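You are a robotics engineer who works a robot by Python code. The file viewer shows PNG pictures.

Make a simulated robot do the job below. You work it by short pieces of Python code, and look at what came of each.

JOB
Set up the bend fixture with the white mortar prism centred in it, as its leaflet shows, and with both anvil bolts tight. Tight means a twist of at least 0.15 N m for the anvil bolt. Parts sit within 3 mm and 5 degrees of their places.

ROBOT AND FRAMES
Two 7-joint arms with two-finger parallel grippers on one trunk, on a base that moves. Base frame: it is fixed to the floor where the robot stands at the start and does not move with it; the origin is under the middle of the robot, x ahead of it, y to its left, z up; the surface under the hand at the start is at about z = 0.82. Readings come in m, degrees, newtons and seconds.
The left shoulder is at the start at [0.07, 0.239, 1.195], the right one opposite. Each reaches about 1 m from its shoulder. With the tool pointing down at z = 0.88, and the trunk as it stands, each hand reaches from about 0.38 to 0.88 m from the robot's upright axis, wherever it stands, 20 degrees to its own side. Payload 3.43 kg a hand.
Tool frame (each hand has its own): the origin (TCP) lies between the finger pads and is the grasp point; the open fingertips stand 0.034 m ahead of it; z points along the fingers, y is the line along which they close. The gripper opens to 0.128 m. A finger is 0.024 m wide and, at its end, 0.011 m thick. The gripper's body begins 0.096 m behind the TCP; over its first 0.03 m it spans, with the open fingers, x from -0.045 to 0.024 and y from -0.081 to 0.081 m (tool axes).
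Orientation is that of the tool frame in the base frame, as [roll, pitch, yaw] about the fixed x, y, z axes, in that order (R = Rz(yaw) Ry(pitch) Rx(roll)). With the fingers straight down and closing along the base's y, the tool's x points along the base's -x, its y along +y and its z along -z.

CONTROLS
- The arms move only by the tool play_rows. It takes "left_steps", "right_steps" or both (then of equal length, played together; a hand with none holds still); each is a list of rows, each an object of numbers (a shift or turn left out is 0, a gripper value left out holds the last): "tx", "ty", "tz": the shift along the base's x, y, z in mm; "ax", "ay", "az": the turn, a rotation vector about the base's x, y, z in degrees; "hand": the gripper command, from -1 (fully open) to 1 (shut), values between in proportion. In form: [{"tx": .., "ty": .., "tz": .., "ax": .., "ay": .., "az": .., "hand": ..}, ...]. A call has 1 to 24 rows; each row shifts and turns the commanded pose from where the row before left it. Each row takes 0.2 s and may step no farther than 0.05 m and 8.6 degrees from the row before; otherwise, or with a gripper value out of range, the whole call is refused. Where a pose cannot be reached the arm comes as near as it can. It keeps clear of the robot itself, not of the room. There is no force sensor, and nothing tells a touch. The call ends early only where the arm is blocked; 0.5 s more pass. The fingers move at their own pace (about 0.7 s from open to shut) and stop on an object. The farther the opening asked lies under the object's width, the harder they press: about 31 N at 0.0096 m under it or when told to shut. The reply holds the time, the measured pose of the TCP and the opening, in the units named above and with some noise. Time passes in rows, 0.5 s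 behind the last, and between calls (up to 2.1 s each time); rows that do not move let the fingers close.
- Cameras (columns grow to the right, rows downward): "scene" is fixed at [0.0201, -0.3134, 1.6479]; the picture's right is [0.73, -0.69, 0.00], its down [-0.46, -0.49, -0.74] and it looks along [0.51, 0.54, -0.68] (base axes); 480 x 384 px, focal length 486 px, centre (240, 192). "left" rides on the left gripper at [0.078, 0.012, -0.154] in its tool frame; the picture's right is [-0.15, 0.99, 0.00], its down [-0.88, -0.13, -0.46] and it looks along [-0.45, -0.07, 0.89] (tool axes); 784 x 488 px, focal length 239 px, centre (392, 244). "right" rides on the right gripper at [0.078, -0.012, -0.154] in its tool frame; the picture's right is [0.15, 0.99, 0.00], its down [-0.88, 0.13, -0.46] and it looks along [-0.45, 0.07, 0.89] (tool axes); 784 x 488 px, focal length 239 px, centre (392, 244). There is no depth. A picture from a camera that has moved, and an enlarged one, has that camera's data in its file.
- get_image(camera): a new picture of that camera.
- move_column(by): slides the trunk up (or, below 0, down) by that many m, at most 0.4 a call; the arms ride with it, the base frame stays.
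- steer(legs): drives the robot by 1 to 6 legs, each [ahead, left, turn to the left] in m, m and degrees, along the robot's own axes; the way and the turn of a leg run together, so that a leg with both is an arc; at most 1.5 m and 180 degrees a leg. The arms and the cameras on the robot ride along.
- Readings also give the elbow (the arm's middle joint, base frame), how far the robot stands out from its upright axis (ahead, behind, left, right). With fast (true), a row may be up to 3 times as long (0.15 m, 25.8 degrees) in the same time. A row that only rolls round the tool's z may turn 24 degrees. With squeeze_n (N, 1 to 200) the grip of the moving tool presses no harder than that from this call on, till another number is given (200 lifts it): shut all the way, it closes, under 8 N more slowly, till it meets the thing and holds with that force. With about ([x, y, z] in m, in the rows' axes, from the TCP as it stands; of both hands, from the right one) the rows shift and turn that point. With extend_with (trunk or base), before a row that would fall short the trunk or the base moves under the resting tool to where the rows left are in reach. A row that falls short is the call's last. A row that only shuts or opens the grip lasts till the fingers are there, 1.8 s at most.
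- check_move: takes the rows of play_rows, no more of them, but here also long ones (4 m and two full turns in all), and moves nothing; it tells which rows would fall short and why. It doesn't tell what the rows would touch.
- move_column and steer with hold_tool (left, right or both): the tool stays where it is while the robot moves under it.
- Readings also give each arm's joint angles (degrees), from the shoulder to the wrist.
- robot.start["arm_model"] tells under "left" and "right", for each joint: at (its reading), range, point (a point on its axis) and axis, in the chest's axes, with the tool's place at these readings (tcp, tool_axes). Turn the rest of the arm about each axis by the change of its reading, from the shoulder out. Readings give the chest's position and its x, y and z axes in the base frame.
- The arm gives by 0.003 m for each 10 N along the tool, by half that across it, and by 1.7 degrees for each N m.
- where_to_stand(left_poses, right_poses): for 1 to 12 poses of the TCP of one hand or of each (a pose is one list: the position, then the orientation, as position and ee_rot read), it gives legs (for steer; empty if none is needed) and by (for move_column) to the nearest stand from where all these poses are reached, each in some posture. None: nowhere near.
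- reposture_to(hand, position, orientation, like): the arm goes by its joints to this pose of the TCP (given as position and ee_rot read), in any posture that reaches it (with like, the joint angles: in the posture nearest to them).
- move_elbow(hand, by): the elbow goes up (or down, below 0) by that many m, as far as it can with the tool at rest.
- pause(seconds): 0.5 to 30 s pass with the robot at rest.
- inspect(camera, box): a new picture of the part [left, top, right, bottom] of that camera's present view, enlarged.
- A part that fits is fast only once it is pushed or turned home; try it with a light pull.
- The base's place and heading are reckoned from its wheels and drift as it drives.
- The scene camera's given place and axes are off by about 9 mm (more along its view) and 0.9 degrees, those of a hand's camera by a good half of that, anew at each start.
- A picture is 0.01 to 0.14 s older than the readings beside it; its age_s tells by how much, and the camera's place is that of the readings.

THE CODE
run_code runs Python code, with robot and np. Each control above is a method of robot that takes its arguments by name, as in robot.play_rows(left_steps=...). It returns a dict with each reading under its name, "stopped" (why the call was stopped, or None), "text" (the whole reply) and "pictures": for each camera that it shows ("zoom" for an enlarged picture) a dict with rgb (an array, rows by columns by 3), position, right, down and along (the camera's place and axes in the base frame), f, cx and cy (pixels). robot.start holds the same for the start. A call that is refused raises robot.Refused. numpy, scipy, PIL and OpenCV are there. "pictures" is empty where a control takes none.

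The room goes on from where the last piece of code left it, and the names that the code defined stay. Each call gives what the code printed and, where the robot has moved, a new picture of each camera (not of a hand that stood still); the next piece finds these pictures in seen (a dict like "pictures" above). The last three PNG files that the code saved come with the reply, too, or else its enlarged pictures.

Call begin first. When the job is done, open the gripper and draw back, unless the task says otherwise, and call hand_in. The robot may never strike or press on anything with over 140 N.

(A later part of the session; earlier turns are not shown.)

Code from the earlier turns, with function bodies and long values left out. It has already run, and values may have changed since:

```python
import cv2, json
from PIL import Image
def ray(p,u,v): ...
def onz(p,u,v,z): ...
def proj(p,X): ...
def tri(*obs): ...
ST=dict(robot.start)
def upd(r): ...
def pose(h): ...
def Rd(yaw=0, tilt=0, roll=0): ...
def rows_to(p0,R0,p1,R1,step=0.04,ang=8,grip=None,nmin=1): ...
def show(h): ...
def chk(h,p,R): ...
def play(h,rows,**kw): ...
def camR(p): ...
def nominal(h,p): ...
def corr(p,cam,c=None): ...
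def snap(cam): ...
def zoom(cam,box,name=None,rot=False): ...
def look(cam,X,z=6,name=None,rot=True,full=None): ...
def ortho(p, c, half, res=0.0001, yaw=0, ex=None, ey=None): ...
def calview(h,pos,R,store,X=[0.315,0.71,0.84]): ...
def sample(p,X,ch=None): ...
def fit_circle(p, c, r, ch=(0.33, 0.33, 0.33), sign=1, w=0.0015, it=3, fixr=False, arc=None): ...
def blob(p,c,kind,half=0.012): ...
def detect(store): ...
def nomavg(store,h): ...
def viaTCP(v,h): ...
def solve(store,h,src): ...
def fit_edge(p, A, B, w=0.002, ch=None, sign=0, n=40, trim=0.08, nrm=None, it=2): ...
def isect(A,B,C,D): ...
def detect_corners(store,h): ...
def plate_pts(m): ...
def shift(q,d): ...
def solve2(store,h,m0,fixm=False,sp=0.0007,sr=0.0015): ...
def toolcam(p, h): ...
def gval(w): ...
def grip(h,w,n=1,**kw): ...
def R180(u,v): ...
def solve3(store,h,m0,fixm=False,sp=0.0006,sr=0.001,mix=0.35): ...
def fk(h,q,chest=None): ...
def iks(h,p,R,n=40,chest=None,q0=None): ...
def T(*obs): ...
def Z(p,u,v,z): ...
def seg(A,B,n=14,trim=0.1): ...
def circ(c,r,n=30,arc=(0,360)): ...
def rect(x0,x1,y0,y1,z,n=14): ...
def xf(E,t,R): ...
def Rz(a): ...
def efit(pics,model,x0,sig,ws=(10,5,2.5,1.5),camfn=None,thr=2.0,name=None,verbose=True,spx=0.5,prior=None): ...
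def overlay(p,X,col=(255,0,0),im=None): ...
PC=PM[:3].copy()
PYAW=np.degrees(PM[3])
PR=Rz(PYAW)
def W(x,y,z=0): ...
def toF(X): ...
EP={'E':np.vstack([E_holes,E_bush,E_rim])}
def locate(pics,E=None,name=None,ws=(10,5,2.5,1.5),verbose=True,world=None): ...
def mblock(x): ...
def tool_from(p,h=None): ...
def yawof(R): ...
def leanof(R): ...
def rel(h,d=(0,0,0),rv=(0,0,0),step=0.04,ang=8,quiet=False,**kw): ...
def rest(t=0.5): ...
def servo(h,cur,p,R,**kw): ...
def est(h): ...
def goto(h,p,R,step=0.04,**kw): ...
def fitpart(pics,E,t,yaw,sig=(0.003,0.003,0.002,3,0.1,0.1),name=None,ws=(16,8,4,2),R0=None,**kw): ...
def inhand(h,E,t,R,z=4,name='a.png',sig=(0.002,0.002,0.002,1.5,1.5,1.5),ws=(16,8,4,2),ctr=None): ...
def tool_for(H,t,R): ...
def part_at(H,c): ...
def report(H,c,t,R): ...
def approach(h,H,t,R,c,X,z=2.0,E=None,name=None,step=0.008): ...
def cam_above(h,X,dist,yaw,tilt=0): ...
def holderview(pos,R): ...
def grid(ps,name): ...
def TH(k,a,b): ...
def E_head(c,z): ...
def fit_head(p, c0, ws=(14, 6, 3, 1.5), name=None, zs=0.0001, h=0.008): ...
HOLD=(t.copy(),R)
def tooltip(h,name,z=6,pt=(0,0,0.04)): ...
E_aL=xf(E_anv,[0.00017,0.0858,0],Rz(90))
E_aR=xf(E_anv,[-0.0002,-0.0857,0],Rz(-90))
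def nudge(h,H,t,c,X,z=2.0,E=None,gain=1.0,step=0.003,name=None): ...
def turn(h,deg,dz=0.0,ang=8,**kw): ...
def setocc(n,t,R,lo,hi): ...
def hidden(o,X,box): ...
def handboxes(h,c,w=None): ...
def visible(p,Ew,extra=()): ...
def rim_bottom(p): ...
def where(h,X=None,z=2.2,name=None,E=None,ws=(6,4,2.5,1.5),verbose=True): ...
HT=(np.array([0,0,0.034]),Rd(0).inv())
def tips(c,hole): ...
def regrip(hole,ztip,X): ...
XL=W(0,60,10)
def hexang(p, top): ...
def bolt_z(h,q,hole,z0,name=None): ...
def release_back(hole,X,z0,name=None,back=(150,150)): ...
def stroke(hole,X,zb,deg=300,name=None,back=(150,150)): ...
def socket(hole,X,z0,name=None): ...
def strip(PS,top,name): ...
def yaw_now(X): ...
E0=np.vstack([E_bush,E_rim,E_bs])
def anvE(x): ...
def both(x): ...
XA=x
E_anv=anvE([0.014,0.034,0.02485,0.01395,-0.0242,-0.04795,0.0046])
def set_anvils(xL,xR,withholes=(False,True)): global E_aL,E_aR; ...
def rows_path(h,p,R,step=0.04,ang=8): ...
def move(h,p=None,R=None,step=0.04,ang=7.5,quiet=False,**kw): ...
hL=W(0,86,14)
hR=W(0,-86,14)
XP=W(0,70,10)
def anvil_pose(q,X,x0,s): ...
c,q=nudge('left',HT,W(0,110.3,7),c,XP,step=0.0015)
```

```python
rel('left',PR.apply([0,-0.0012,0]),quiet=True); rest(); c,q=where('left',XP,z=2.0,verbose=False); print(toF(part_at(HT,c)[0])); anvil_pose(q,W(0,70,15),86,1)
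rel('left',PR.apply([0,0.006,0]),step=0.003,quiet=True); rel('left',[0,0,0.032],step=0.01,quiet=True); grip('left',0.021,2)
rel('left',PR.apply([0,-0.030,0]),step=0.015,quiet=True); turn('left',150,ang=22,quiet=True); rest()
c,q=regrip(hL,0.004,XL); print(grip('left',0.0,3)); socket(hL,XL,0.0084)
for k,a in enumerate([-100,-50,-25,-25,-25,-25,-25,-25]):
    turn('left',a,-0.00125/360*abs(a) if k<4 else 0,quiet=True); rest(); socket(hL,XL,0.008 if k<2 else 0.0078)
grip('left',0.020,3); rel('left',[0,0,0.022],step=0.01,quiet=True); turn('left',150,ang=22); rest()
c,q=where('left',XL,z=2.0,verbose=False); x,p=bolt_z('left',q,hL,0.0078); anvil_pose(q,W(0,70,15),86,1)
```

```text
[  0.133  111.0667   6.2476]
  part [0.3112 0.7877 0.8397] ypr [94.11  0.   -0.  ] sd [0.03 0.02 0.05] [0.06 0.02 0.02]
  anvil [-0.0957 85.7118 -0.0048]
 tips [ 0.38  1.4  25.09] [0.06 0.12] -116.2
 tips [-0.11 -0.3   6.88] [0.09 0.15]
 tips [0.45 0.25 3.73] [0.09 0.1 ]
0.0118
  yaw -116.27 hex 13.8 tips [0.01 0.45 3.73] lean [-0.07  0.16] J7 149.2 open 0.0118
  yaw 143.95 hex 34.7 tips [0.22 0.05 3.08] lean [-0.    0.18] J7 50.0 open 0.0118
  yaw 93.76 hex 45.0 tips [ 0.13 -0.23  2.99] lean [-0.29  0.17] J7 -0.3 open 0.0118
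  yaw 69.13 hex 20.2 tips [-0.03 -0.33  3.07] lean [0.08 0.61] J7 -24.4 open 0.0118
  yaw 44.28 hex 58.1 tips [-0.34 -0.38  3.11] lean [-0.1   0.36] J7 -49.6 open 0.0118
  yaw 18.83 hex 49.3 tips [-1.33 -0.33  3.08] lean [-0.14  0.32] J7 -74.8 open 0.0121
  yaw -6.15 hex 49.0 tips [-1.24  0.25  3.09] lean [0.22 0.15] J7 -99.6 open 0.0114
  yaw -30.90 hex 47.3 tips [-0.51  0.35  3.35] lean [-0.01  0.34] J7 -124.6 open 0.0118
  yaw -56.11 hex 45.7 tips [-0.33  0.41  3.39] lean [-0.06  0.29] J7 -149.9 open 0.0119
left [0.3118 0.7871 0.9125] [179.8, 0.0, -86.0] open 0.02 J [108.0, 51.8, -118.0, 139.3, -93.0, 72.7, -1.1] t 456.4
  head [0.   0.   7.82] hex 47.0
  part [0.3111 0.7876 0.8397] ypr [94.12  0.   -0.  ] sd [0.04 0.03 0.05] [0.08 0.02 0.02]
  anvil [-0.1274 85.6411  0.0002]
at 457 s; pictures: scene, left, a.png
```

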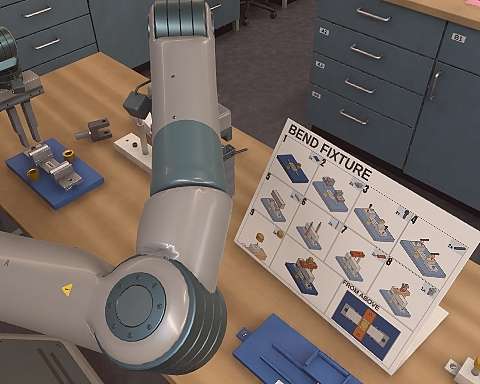

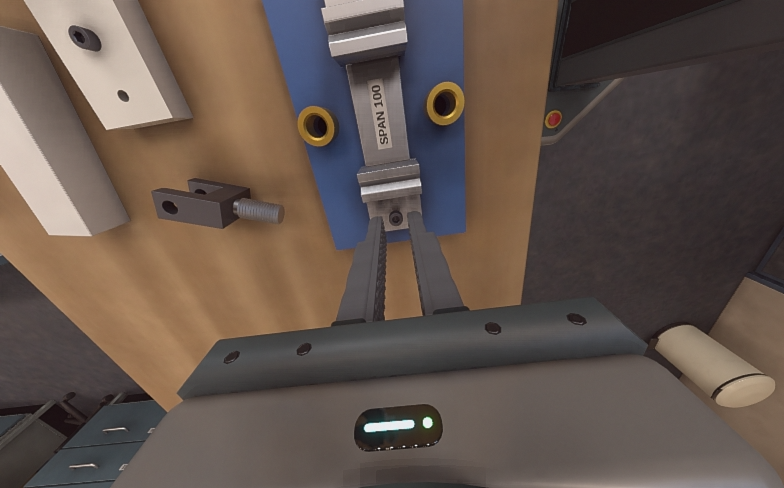

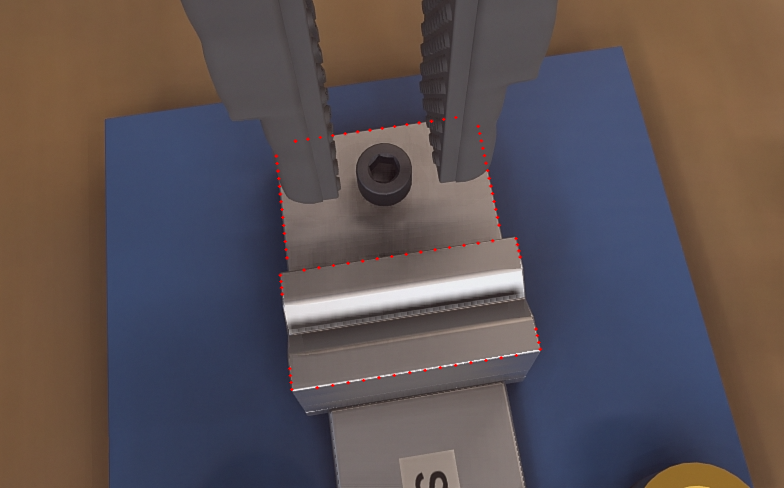

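```python
set_anvils([-0.00012,0.0857,0.08],XA[10:13]); EP['E']=np.vstack([E0,E_aL,E_aR])
rel('left',[0,0,0.09],quiet=True); grip('left',0.024)
tH,RH=HOLD; b2=tH+RH.apply([0,-0.035,0.008])
move('left',[b2[0]-0.02,b2[1]+0.02,1.01],Rd(65)); goto('left',b2+[0,0,0.034+0.02],Rd(65),step=0.02)
E_hold=np.vstack([seg((0.03,-0.09,0),(0.03,0.02,0),30),seg((-0.03,-0.09,0),(-0.03,0.02,0),30),seg((-0.03,0.02,0),(0.03,0.02,0),20),circ((0,0,0),0.0044,20)])
def holder_fit(X,z=3.0,name='a.png',E=None):
    f=snap('left'); p=look('left',X,z,full=f); Ew=visible(p,xf(E_hold if E is None else E,tH,RH)); El=xf(Ew-np.r_[tH,0,0,0],0,RH.inv())
    t,R=fitpart([p],El,tH,4.03,ws=(10,5,2.5,1.5),name=name); return t,R,tool_from(p),f
t,R,c,f=holder_fit(b2)
p6=look('left',b2,6,full=f); b=fit_head(p6,t+R.apply([0,-0.035,0.008]),name='b.png'); print('head in tool',c[1].inv().apply(b-c[0])*1000,leanof(c[1]),R.inv().apply(b-t))
```

```text
left [0.5036 0.6566 1.0113] [179.8, 0.2, -114.9] open 0.0244 J [107.3, 27.3, -106.8, 100.4, -76.4, 79.2, -45.6] t 460.6
left [0.5224 0.6342 0.9075] [-179.8, -0.1, -114.7] open 0.0244 J [98.4, 23.2, -110.4, 95.5, -83.9, 72.0, -45.2] t 462.8
  efit n 49 good 47 of 54
  part [0.5209 0.6724 0.8419] ypr [4.1 0.  0. ] sd [0.07 0.24 0.35] [0.08 0.1  0.1 ]
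  efit n 46 good 44 of 46
head in tool [-1.6778  0.092  55.6041] [ 0.11 -0.1 ] [-0.    -0.035  0.008]
at 463 s; pictures: scene, left, a.png, b.png
```

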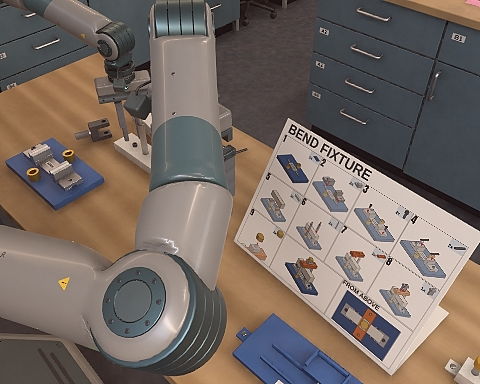

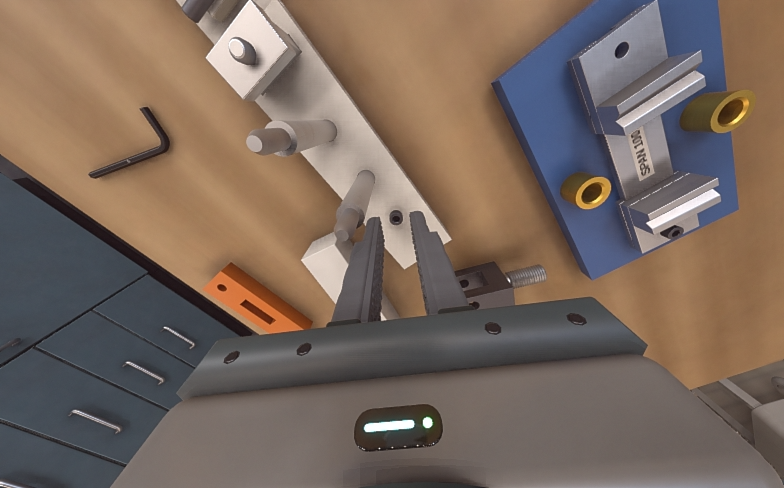

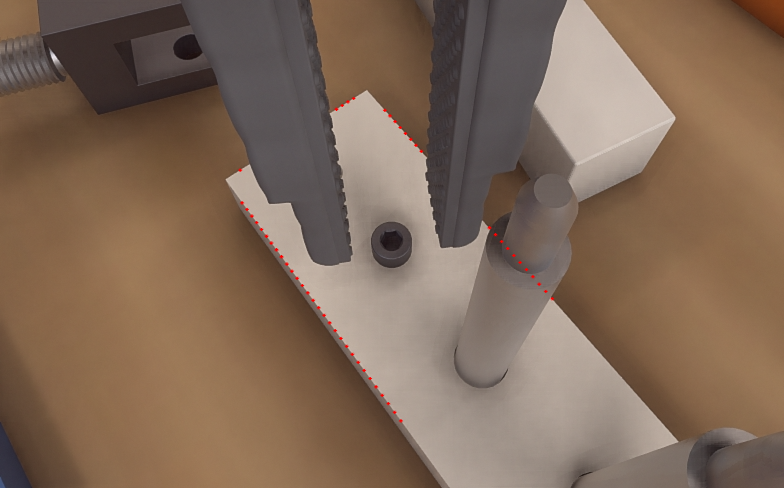

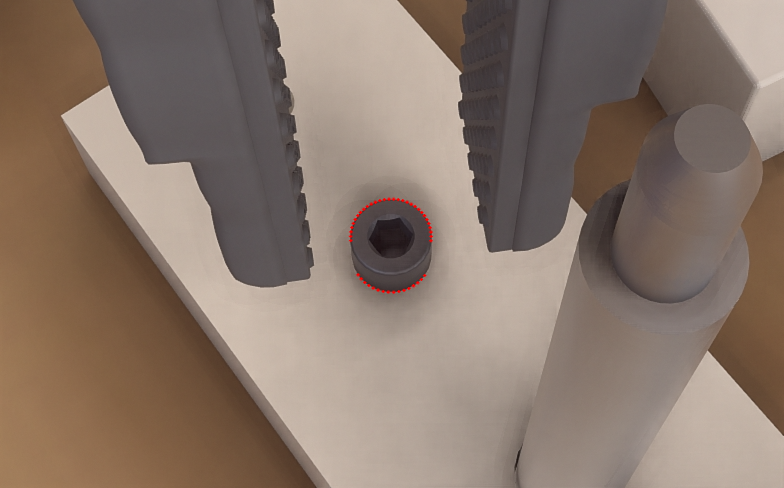

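```python
for zt in (0.033,0.028,0.028):
    it=c[1].inv().apply(b-c[0])
    if abs(it[2]-0.028)<0.0006 and np.linalg.norm(it[:2])<0.0007: break
    rel('left',np.array([b[0],b[1],b[2]+zt])-c[0]-np.r_[c[1].apply([0,0,0.04])[:2],0],step=0.006,quiet=True); rest()
    t,R,c,f=holder_fit(b2); p6=look('left',b2,6,full=f); b=fit_head(p6,t+R.apply([0,-0.035,0.008]),name='b.png'); print('head in tool',c[1].inv().apply(b-c[0])*1000,leanof(c[1]))
```

```text
efit n 47 good 46 of 53
  part [0.5203 0.6716 0.8432] ypr [4.13 0.   0.  ] sd [0.07 0.24 0.31] [0.07 0.1  0.1 ]
  efit n 46 good 43 of 46
head in tool [-1.8102  0.3543 32.0043] [ 0.13 -0.33]
  efit n 45 good 43 of 52
  part [0.5213 0.6714 0.8428] ypr [ 4.04  0.   -0.  ] sd [0.06 0.24 0.3 ] [0.07 0.1  0.1 ]
  efit n 46 good 43 of 46
head in tool [ 0.4366  0.3153 27.8886] [ 0.14 -0.13]
at 466 s; pictures: scene, left, a.png, b.png
```

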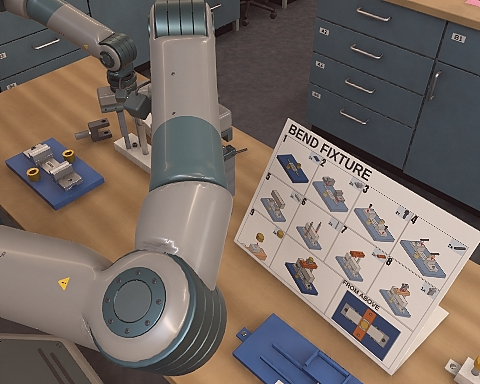

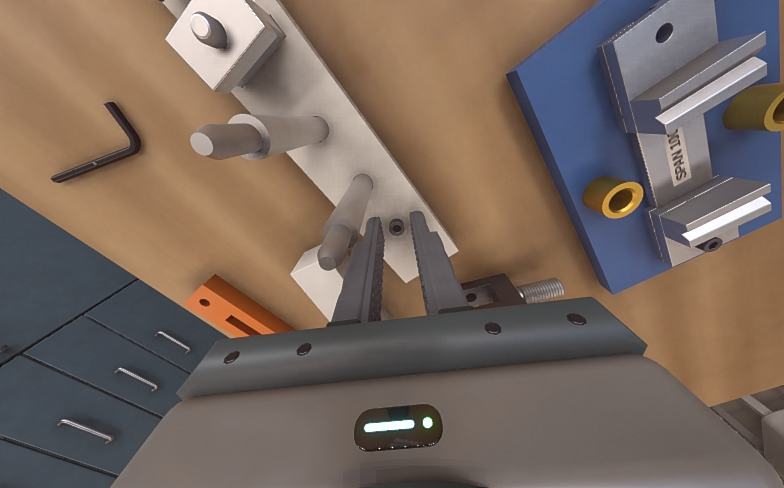

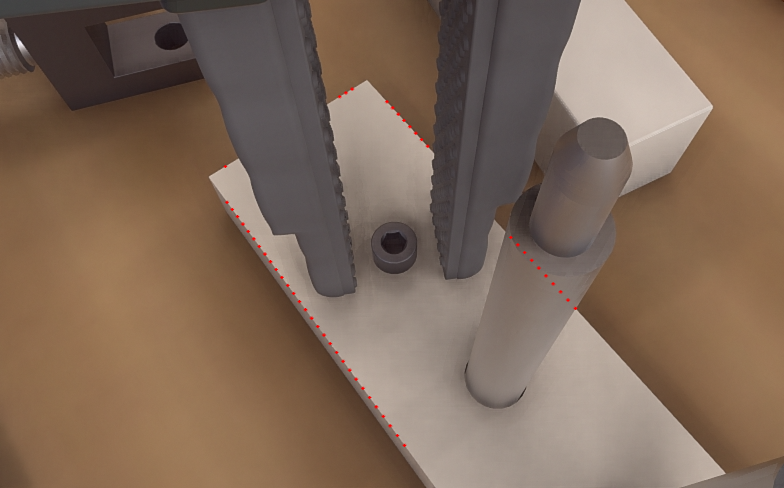

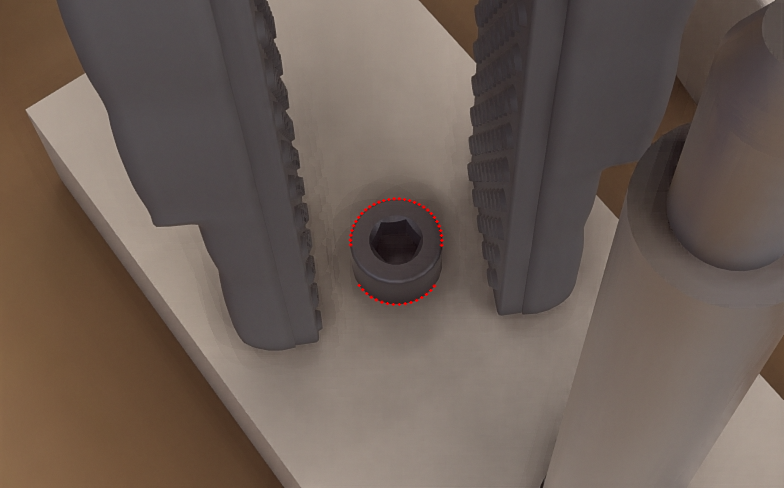

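```python
grip('left',0.017,2); print(grip('left',0.0,4))
rel('left',[0,0,0.036],step=0.004,quiet=True); pB=tooltip('left','a.png')
bh=fit_head(toolcam(pB,'left'),[0,0,0.0279],h=-0.008,name='a.png'); print(bh*1000)
rel('left',[0,0,0.06],quiet=True); move('left',[0.42,0.63,0.98],Rd(100))
hRa=W(-0.28,-85.85,14); XR=W(0,-50,10); RR=Rz(243)
HB=(bh+[0,0,0.028],Rd(0).inv())
tp,tR=tool_for(HB,hRa+[0,0,0.05],RR); move('left',tp,tR)
tp,tR=tool_for(HB,hRa+[0,0,0.008],RR); move('left',tp,tR,step=0.015); rest()
c,q=where('left',XR,z=2.0,name='b.png'); report(HB,c,hRa,RR)
c,q=approach('left',HB,hRa+[0,0,0.005],RR,c,XR); report(HB,c,hRa,RR)
c,q=nudge('left',HB,hRa+[0,0,0.0015],c,XR,gain=0.8); report(HB,c,hRa,RR)
tooltip('left','c.png',pt=(0,0,0.05))
```

```text
0.0121
  efit n 44 good 39 of 46
[ 0.3347  0.1746 27.9272]
left [0.4185 0.6307 0.9805] [-180.0, -0.1, -80.4] open 0.0121 J [109.5, 26.3, -110.6, 115.6, -78.9, 72.2, 4.0] t 472.7
left [0.3245 0.6148 0.963 ] [-179.5, -0.2, 63.1] open 0.0121 J [117.3, 20.0, -120.3, 130.4, -81.2, 59.1, 163.7] t 477.2
left [0.3209 0.6164 0.9165] [180.0, 0.1, 63.2] open 0.0121 J [113.0, 18.6, -124.0, 131.1, -89.8, 56.3, 168.7] t 478.5
  efit n 150 good 108 of 342
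  cam shift [1.06 0.21 0.23] [-0.01 -0.    0.02] sd [0.22 0.26 0.2 ]
  off (fixture mm) [-1.61  4.83  7.03] rot [-0.05 -0.08  0.04]
  efit n 279 good 269 of 361
  cam shift [ 1.31 -0.74  0.18] [-0.02  0.04 -0.06] sd [0.2  0.21 0.11]
  asked [ 1.68 -4.88 -2.03] got [ 2.04 -7.51 -2.28]
  off (fixture mm) [ 0.44 -2.84  4.74] rot [-0.21 -0.08  0.12]
  efit n 272 good 262 of 354
  cam shift [ 2.37 -0.17  0.33] [-0.01 -0.    0.04] sd [0.2 0.2 0.1]
  asked [-0.35  2.27 -3.24] got [-0.4   2.02 -2.81]
  off (fixture mm) [ 0.04 -0.82  1.93] rot [-0.21 -0.03  0.1 ]
at 481 s; pictures: scene, left, a.png, b.png, c.png
```

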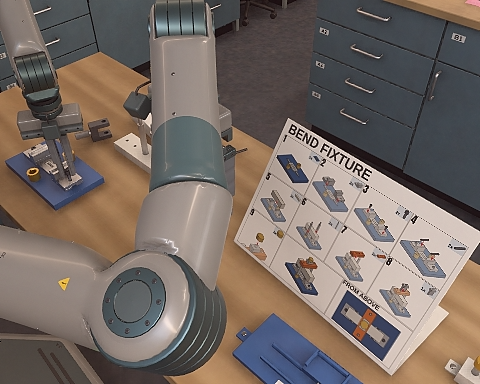

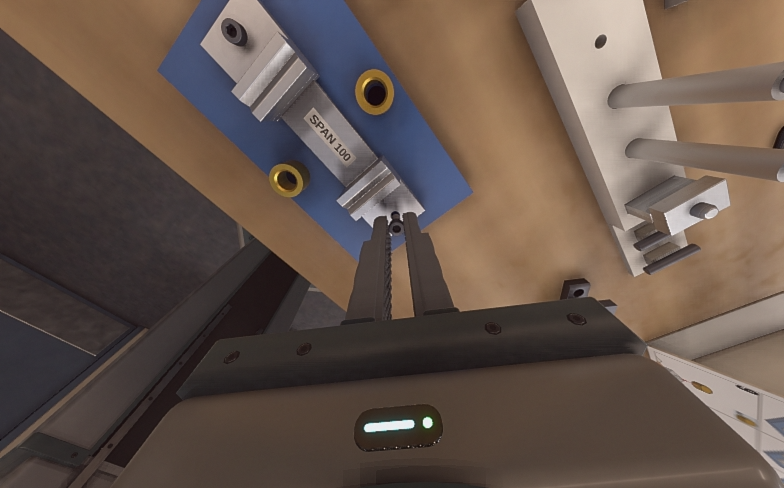

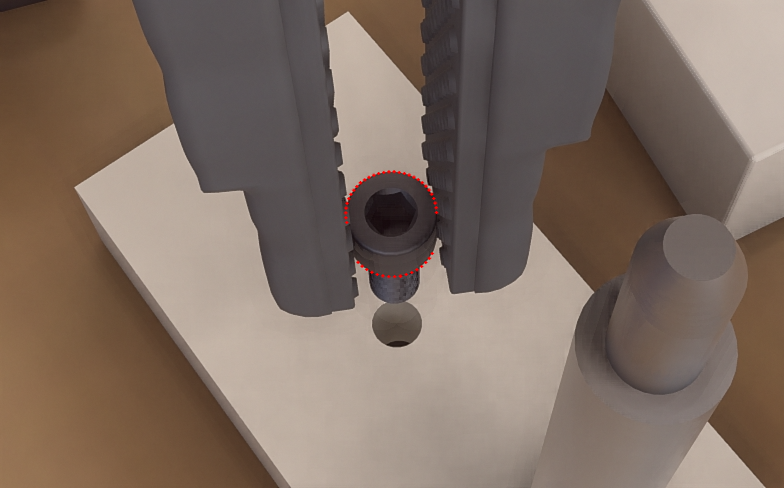

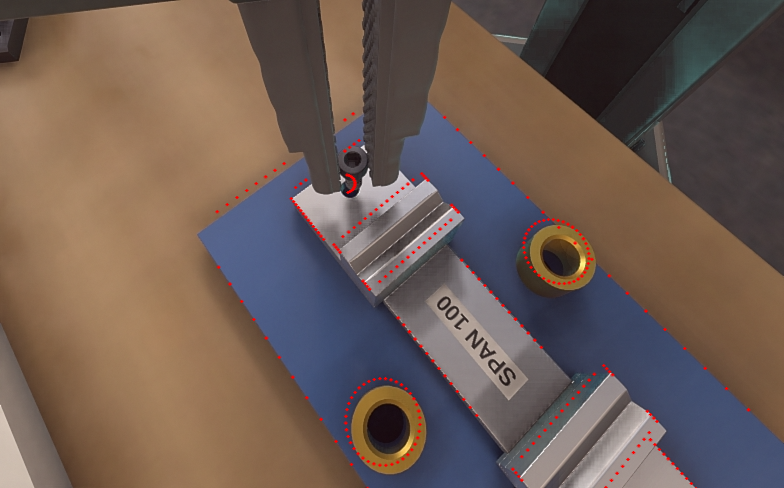

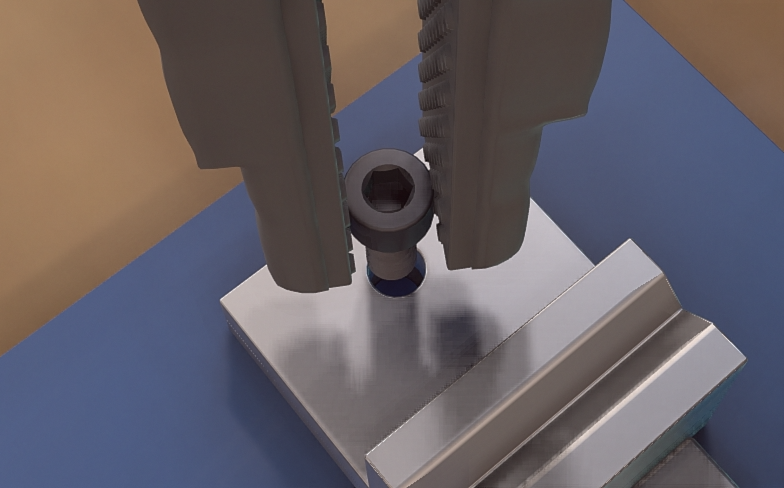

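```python
def coarse(p,Ew,sign=1,rng=(0.004,0.004,0.002),st=(0.0005,0.0005,0.001)):
    # shift of the model (world) that best lays it on edges
    im=cv2.GaussianBlur(np.asarray(p['rgb']).astype('float32'),(0,0),1.5); gx=cv2.Sobel(im,cv2.CV_32F,1,0)/8; gy=cv2.Sobel(im,cv2.CV_32F,0,1)/8
    a=proj(p,Ew[:,:3]); b=proj(p,Ew[:,:3]+1e-4*Ew[:,3:]); t=b-a; t/=np.linalg.norm(t,axis=1)[:,None]+1e-12
    G=np.stack(np.meshgrid(*[np.arange(-r,r+1e-9,s) for r,s in zip(rng,st)],indexing='ij'),-1).reshape(-1,3)
    uv=(proj(p,Ew[None,:,:3]+G[:,None])-0.5).astype('float32')
    X=cv2.remap(gx,uv[...,0],uv[...,1],cv2.INTER_LINEAR); Y=cv2.remap(gy,uv[...,0],uv[...,1],cv2.INTER_LINEAR)
    g=np.linalg.norm(-X*t[None,:,1,None]+Y*t[None,:,0,None],axis=2); sc=np.sqrt(np.minimum(g,12)).sum(1)
    return G[sc.argmax()]
def locate(pics,E=None,name=None,ws=(6,4,2.5,1.5),verbose=True,world=None):
    E=xf(EP['E'] if E is None else E,PC,PR) if world is None else world
    d=-coarse(pics[0],E)
    x,sd=efit(pics,lambda x:E,np.r_[d,0,0,0],[0.001]*3+[0.0012]*3,camfn=lambda p,x,i:shift(p,x),name=name,ws=ws,verbose=verbose,prior=np.zeros(6))
    if verbose: print('  cam shift',np.round(x[:3]*1000,2),np.round(np.degrees(x[3:]),2),'sd',np.round(sd[:3]*1000,2))
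    return x
c,q=where('left',XR,z=2.0); report(HB,c,hRa,RR)
c,q=nudge('left',HB,hRa+[0,0,0.001],c,XR,gain=0.8); report(HB,c,hRa,RR)
if np.linalg.norm((part_at(HB,c)[0]-hRa)[:2])<0.0006:
    c,q=nudge('left',HB,hRa+[0,0,-0.003],c,XR,gain=0.4,step=0.0015); report(HB,c,hRa,RR)
tooltip('left','a.png',pt=(0,0,0.05))
```

```text
efit n 272 good 262 of 354
  cam shift [ 2.36 -0.15  0.33] [-0.01 -0.    0.04] sd [0.2 0.2 0.1]
  off (fixture mm) [ 0.04 -0.82  1.94] rot [-0.21 -0.03  0.1 ]
  efit n 276 good 268 of 357
  cam shift [ 1.72 -0.11 -0.02] [-0.01  0.01  0.  ] sd [0.2 0.2 0.1]
  asked [-0.03  0.65 -0.94] got [ 0.32 -0.22 -0.73]
  off (fixture mm) [ 0.36 -1.03  1.2 ] rot [-0.22 -0.03  0.11]
at 482 s; pictures: scene, a.png
```

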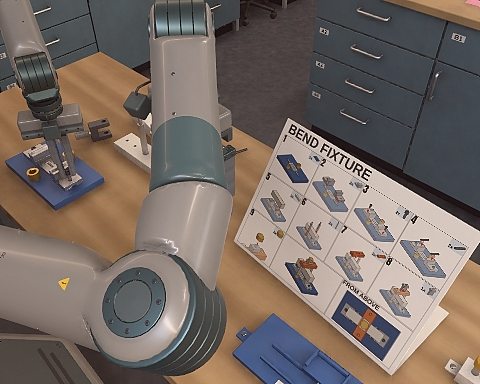

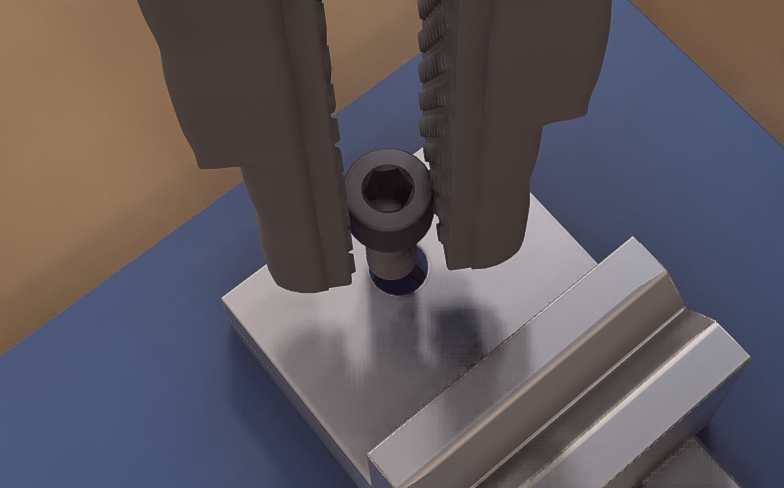

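```python
def centre(h,H,t,c,X,tol=0.0005,n=5,z=2.0,E=None,ztol=0.001):
    for k in range(n):
        d=np.array(t)-part_at(H,c)[0]
        if np.linalg.norm(d[:2])<tol and abs(d[2])<ztol: break
        d[:2]*=0.85
        if abs(d[2])<0.0005: d[2]=0
        rel(h,d,step=0.004,quiet=True); rest(); c,q=where(h,X,z,E=E,verbose=False); print('  now',np.round(PR.inv().apply(part_at(H,c)[0]-t)*1000,2))
    return c
c=centre('left',HB,hRa+[0,0,0.001],c,XR)
if np.linalg.norm((part_at(HB,c)[0]-hRa)[:2])<0.0006:
    c,q=nudge('left',HB,hRa+[0,0,-0.003],c,XR,gain=0.4,step=0.0015); report(HB,c,hRa,RR)
    if (part_at(HB,c)[0]-hRa)[2]<-0.002:
        c,q=nudge('left',HB,hRa+[0,0,-0.012],c,XR,gain=0.4,step=0.002); report(HB,c,hRa,RR)
        c,q=nudge('left',HB,hRa+[0,0,-0.016],c,XR,gain=0.3,step=0.001); report(HB,c,hRa,RR)
pB=tooltip('left','a.png',pt=(0,0,0.05)); print(fit_head(toolcam(pB,'left'),bh,h=-0.008)*1000); show('left')
```

```text
now [-0.09 -0.52 -0.49]
  now [ 0.27  0.72 -0.12]
  now [-0.21 -0.21  0.15]
  efit n 270 good 260 of 353
  cam shift [1.65 0.06 0.77] [-0.02  0.03  0.04] sd [0.19 0.2  0.1 ]
  asked [ 0.09  0.08 -4.15] got [ 0.11  0.26 -4.81]
  off (fixture mm) [-0.1   0.05 -3.66] rot [-0.21 -0.07  0.09]
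  efit n 252 good 243 of 353
  cam shift [ 0.49 -1.08  0.22] [-0.04  0.02  0.02] sd [0.18 0.19 0.1 ]
  asked [ 0.04 -0.02 -8.34] got [ 0.09 -0.17 -8.66]
  off (fixture mm) [ -0.02  -0.12 -12.31] rot [-0.26 -0.02  0.1 ]
  efit n 252 good 234 of 354
  cam shift [ 0.65 -1.35  1.19] [-0.08  0.06  0.03] sd [0.18 0.19 0.1 ]
  asked [ 0.01  0.04 -3.69] got [ 0.41 -0.03 -2.5 ]
  off (fixture mm) [  0.39  -0.15 -14.81] rot [-0.26 -0.1   0.07]
  efit n 43 good 31 of 46
[ 0.3941  0.1502 27.9406]
left [0.3228 0.6152 0.8932] [179.9, 0.2, 63.2] open 0.0121 J [110.2, 18.1, -125.1, 130.2, -93.3, 55.9, 170.0] t 489.7
at 490 s; pictures: scene, left, a.png
```

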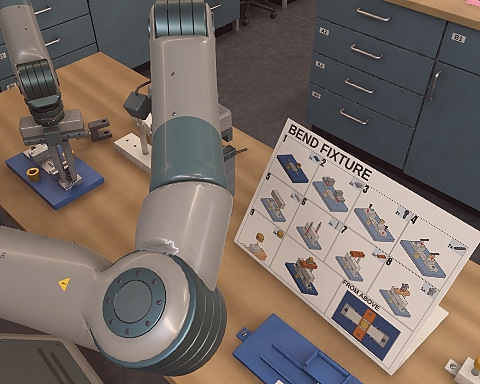

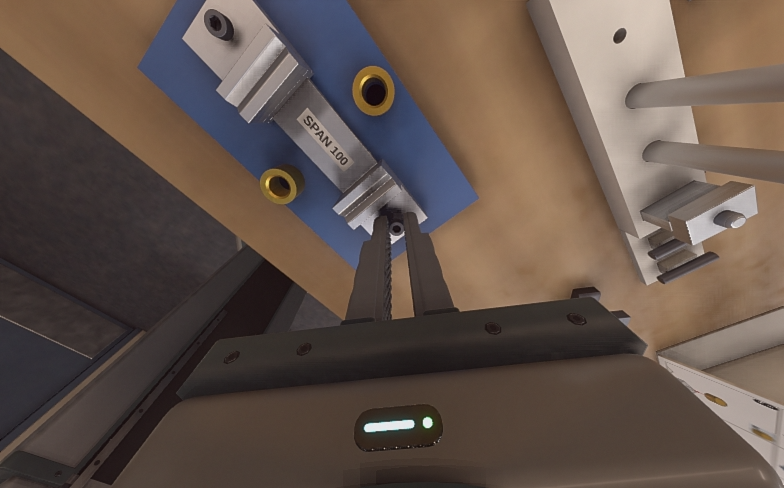

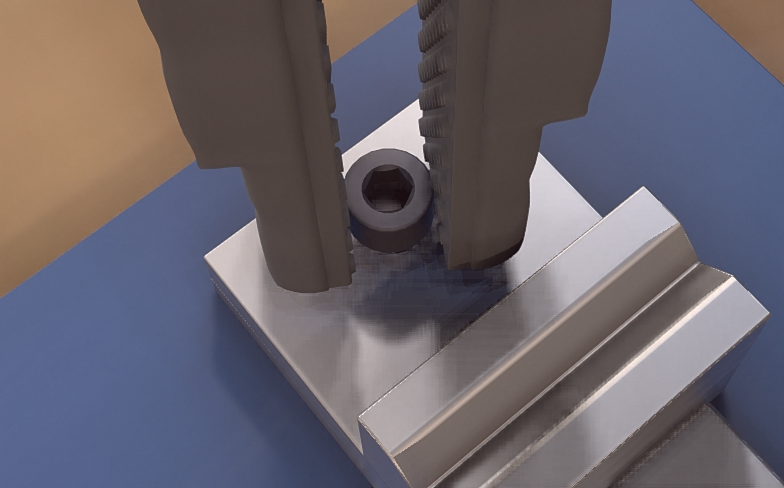

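```python
set_anvils([-0.00012,0.0857,0.08],XA[10:13],(False,False)); EP['E']=np.vstack([E0,E_aL,E_aR])
turn('left',-320,-0.0011); rest(); c,q=where('left',XR,z=2.0,verbose=False); print(tips(c,hR))
def release_back(hole,X,z0,name=None,back=(150,150)):
    grip('left',0.019,2); c,q=where('left',X,z=2.0,verbose=False)
    rel('left',[0,0,0.025-tips(c,hole)[2]/1000],step=0.01,quiet=True)
    turn('left',back[0],ang=22,quiet=True); rest(); c,q=where('left',X,z=2.0,verbose=False)
    x,p=bolt_z('left',q,hole,z0,name)
    if back[1]: turn('left',back[1],ang=22,quiet=True); rest()
    return (x-hole)[2],p
def stroke(hole,X,zb,deg=300,name=None,back=(150,150)):
    feed=min(0.00125*deg/360,max(zb-0.0078,0))
    c,q=regrip(hole,max(zb-0.0075,0.0026+feed),X)
    print(' grip',grip('left',0.0,3))
    r=turn('left',-deg,-feed,quiet=True); rest()
    c,q=where('left',X,z=2.0,verbose=False); print(' end tips',tips(c,hole),round(yawof(c[1]),1),ST['left_joint angles'])
    return release_back(hole,X,zb-feed,name,back)
zb,p=release_back(hR,XR,0.012,'a.png',back=(171,147))
for n in 'bc': zb,p=stroke(hR,XR,zb,deg=318,name=n+'.png',back=(171,147))
```

```text
left [0.3236 0.6145 0.8938] [179.6, -0.1, 103.1] open 0.0121 J [111.4, 16.9, -126.8, 130.2, -93.4, 54.2, -149.4] t 498.7
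[-0.14 -0.09  5.87]
  head [ 0.12 -0.01 11.86] hex 13.0
 tips [-0.23 -0.54 25.06] [-0.06  0.2 ] -118.8
 tips [-0.09  1.03  7.64] [ 0.28 -0.14]
 tips [-0.34 -0.42  3.48] [ 0.27 -0.17]
 tips [0.78 0.08 4.88] [ 0.25 -0.14]
 tips [-0.39 -0.06  5.3 ] [ 0.26 -0.17]
 grip 0.0117
 end tips [-0.11 -0.23  3.97] -76.6 [111.1, 17.1, -126.6, 130.3, -93.8, 54.4, -148.9]
  head [ 0.15 -0.01 10.74] hex 55.0
 tips [-0.85 -0.03 25.6 ] [-0.02 -0.37] -118.8
 tips [ 0.39 -0.19  6.03] [0.21 0.05]
 tips [ 0.66 -0.44  4.24] [0.12 0.11]
 tips [0.3  0.06 3.58] [0.1  0.06]
 grip 0.0118
 end tips [-0.2   0.18  2.45] -77.0 [112.3, 15.7, -128.5, 130.0, -93.0, 52.4, -149.4]
  head [ 0.1  -0.01  9.66] hex 37.0
at 550 s; pictures: scene, left, a.png, b.png, c.png
```

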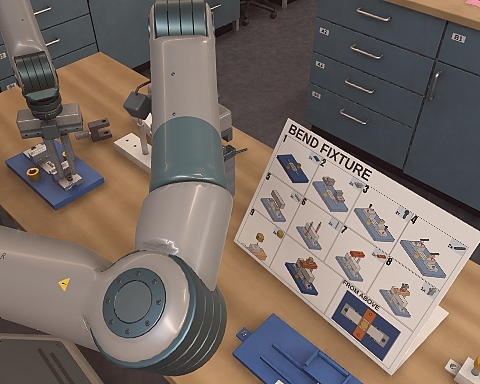

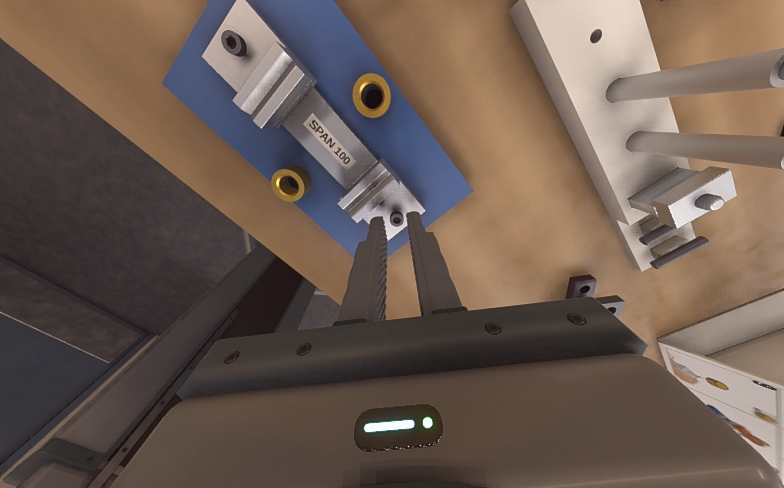

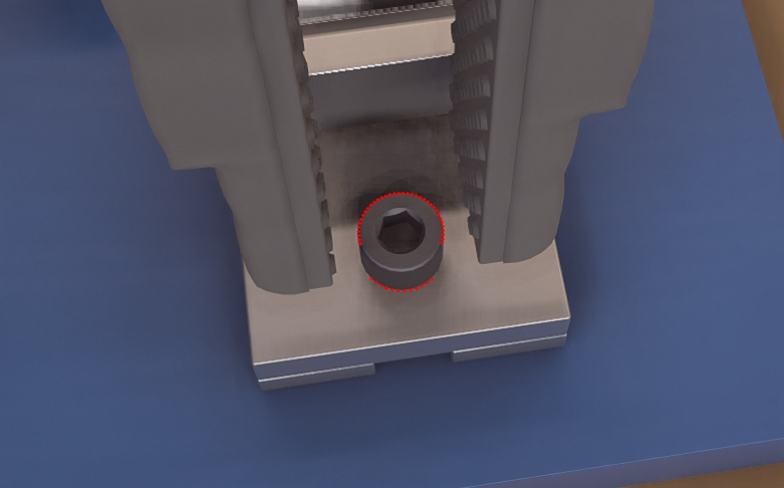

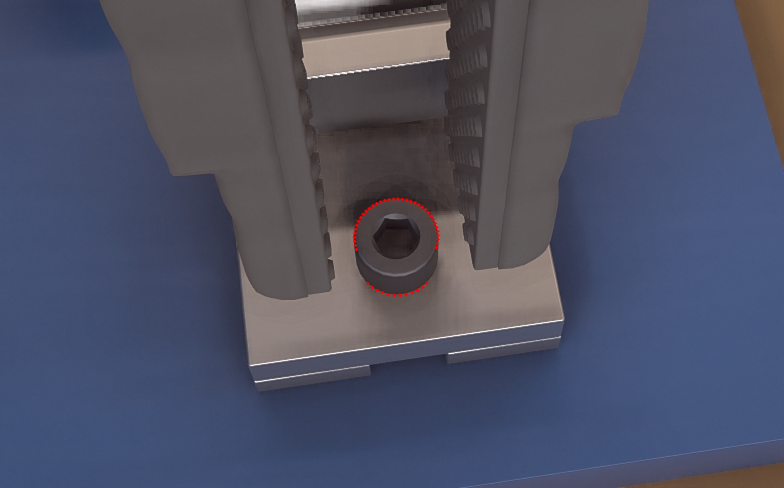

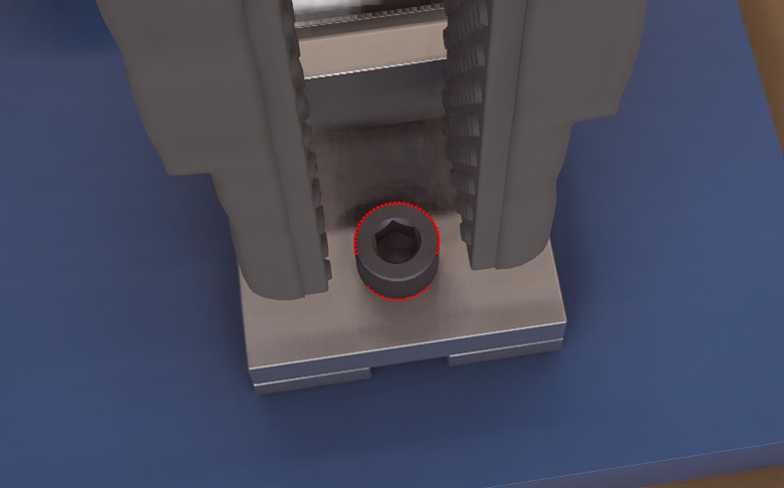

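```python
zb,p=stroke(hR,XR,zb,deg=318,name='b.png',back=(171,147))
c,q=where('left',XR,z=2.0,verbose=False); anvil_pose(q,W(0,-70,15),85.8,-1)
zb,p=stroke(hR,XR,zb,deg=318,name='c.png',back=(171,0))
c,q=where('left',XR,z=2.0,verbose=False); anvil_pose(q,W(0,-70,15),85.8,-1)
```

```text
tips [-0.37  0.72 25.16] [0.11 0.35] -118.8
 tips [-0.03  0.22  6.63] [ 0.11 -0.26]
 tips [-0.71  0.08  3.47] [-0.04 -0.3 ]
 tips [-0.67  0.08  3.5 ] [-0.04 -0.31]
 tips [-0.34 -0.13  3.88] [-0.03 -0.3 ]
 grip 0.0122
 end tips [-0.13 -0.21  2.66] -76.6 [112.9, 15.7, -128.8, 129.9, -92.4, 51.6, -149.5]
  head [ 0.08 -0.    8.62] hex 25.0
  part [0.323  0.6166 0.8397] ypr [-85.94   0.    -0.  ] sd [0.04 0.04 0.05] [0.08 0.02 0.02]
  anvil [ -0.3187 -85.7984  -0.0143]
 tips [ 0.72 -0.58 25.57] [-0.05 -0.33] -118.8
 tips [0.53 0.11 5.8 ] [0.24 0.18]
 tips [0.13 0.7  4.22] [0.15 0.05]
 tips [ 0.1  -0.38  3.31] [0.17 0.13]
 grip 0.0125
 end tips [-0.19  0.29  2.89] -76.9 [113.9, 14.9, -129.4, 130.1, -92.1, 51.2, -149.3]
  head [ 0.11 -0.01  7.98] hex 14.0
  part [0.323  0.6167 0.8397] ypr [-85.62   0.     0.  ] sd [0.05 0.05 0.05] [0.14 0.02 0.02]
  anvil [ -0.2879 -85.6987  -0.0015]
at 592 s; pictures: scene, left, b.png, c.png, a.png
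```

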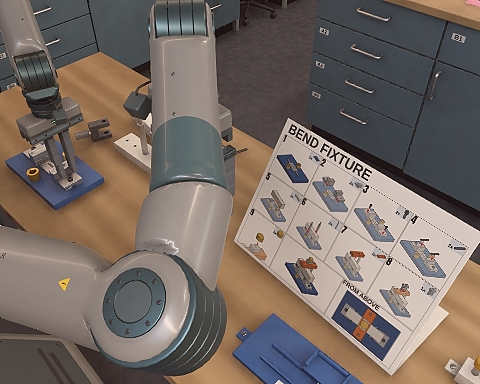

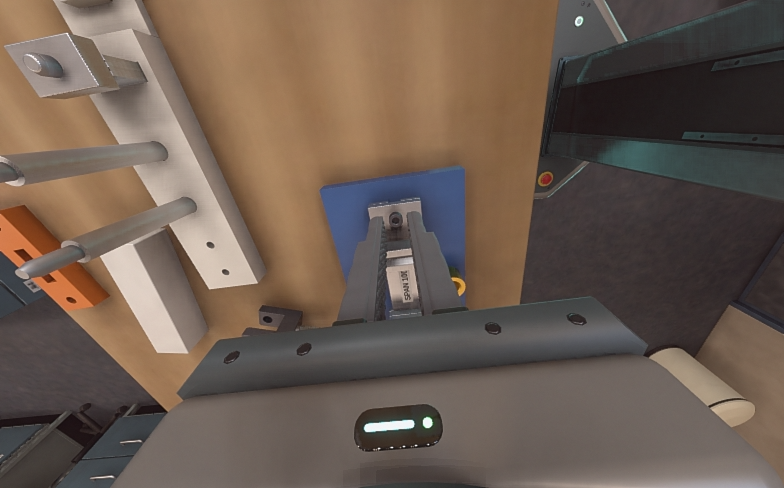

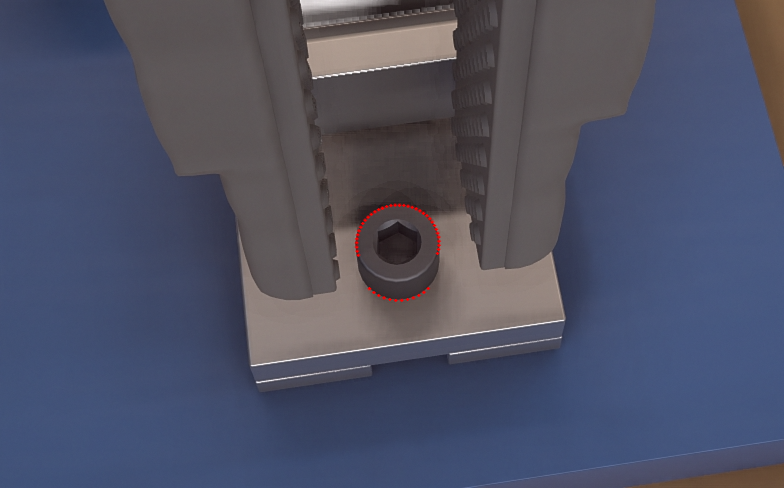

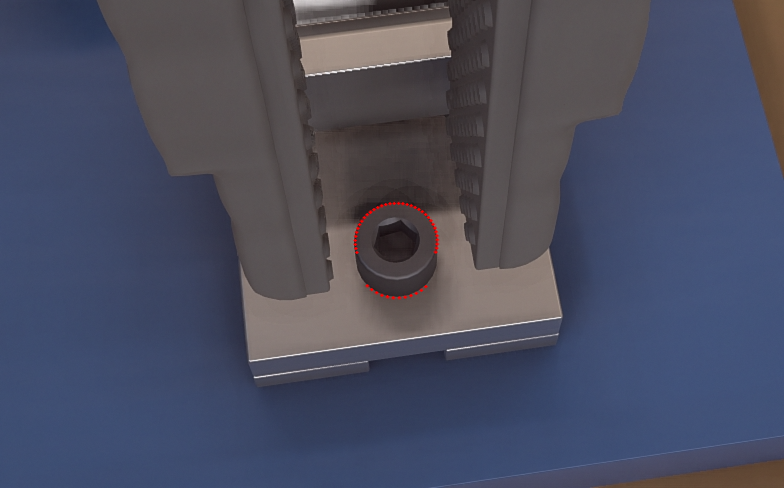

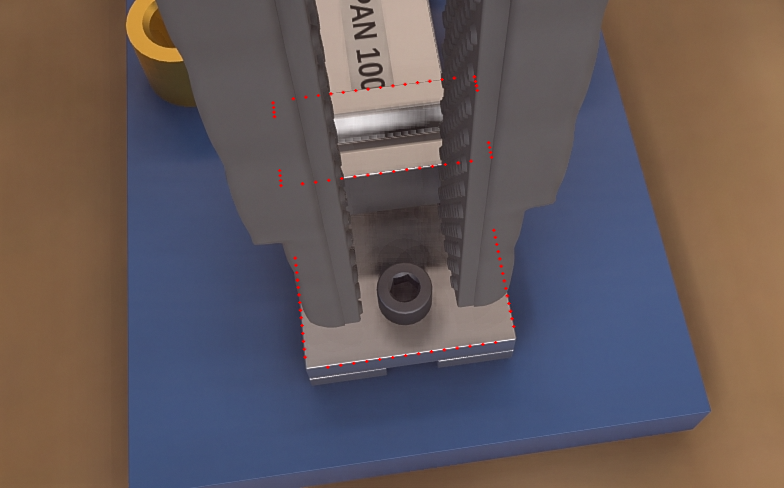

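```python
rel('left',[0,0,0.11],quiet=True); grip('left',0.128); move('left',[0.48,0.55,1.04],Rd(20,0))
move('left',[0.62,0.49,1.03],Rd(-10,10)); rest()
K1=look('left',[0.69,0.45,0.823],6,'a.png')
move('left',[0.65,0.56,1.03],Rd(-55,15)); rest()
K2=look('left',[0.69,0.45,0.823],6,'b.png')
Image.fromarray(np.hstack([ortho(k,[0.695,0.445,0.8235],(0.07,0.05),0.0002) for k in(K1,K2)])).save('c.png')
```

```text
left [0.4786 0.5524 1.0404] [-179.7, -0.4, -159.8] open 0.1276 J [112.1, 15.1, -107.1, 96.9, -69.6, 76.9, -84.0] t 597.0
left [0.6218 0.4899 1.0307] [179.4, 9.9, 169.6] open 0.1276 J [105.0, 2.9, -105.2, 67.8, -78.9, 76.9, -127.5] t 598.6
>> ['left hand out of reach, approached as far as the arm can: row 7 (row 7: joint 7 at its end (1 is at the shoulder); short by 0.009 m and 6.0 degrees)']
left [0.646  0.5513 1.0297] [-179.6, 14.3, 131.3] open 0.1276 J [92.0, 14.1, -83.3, 71.2, -92.3, 82.9, -171.8] t 601.2
at 602 s; pictures: scene, left, a.png, b.png, c.png
```

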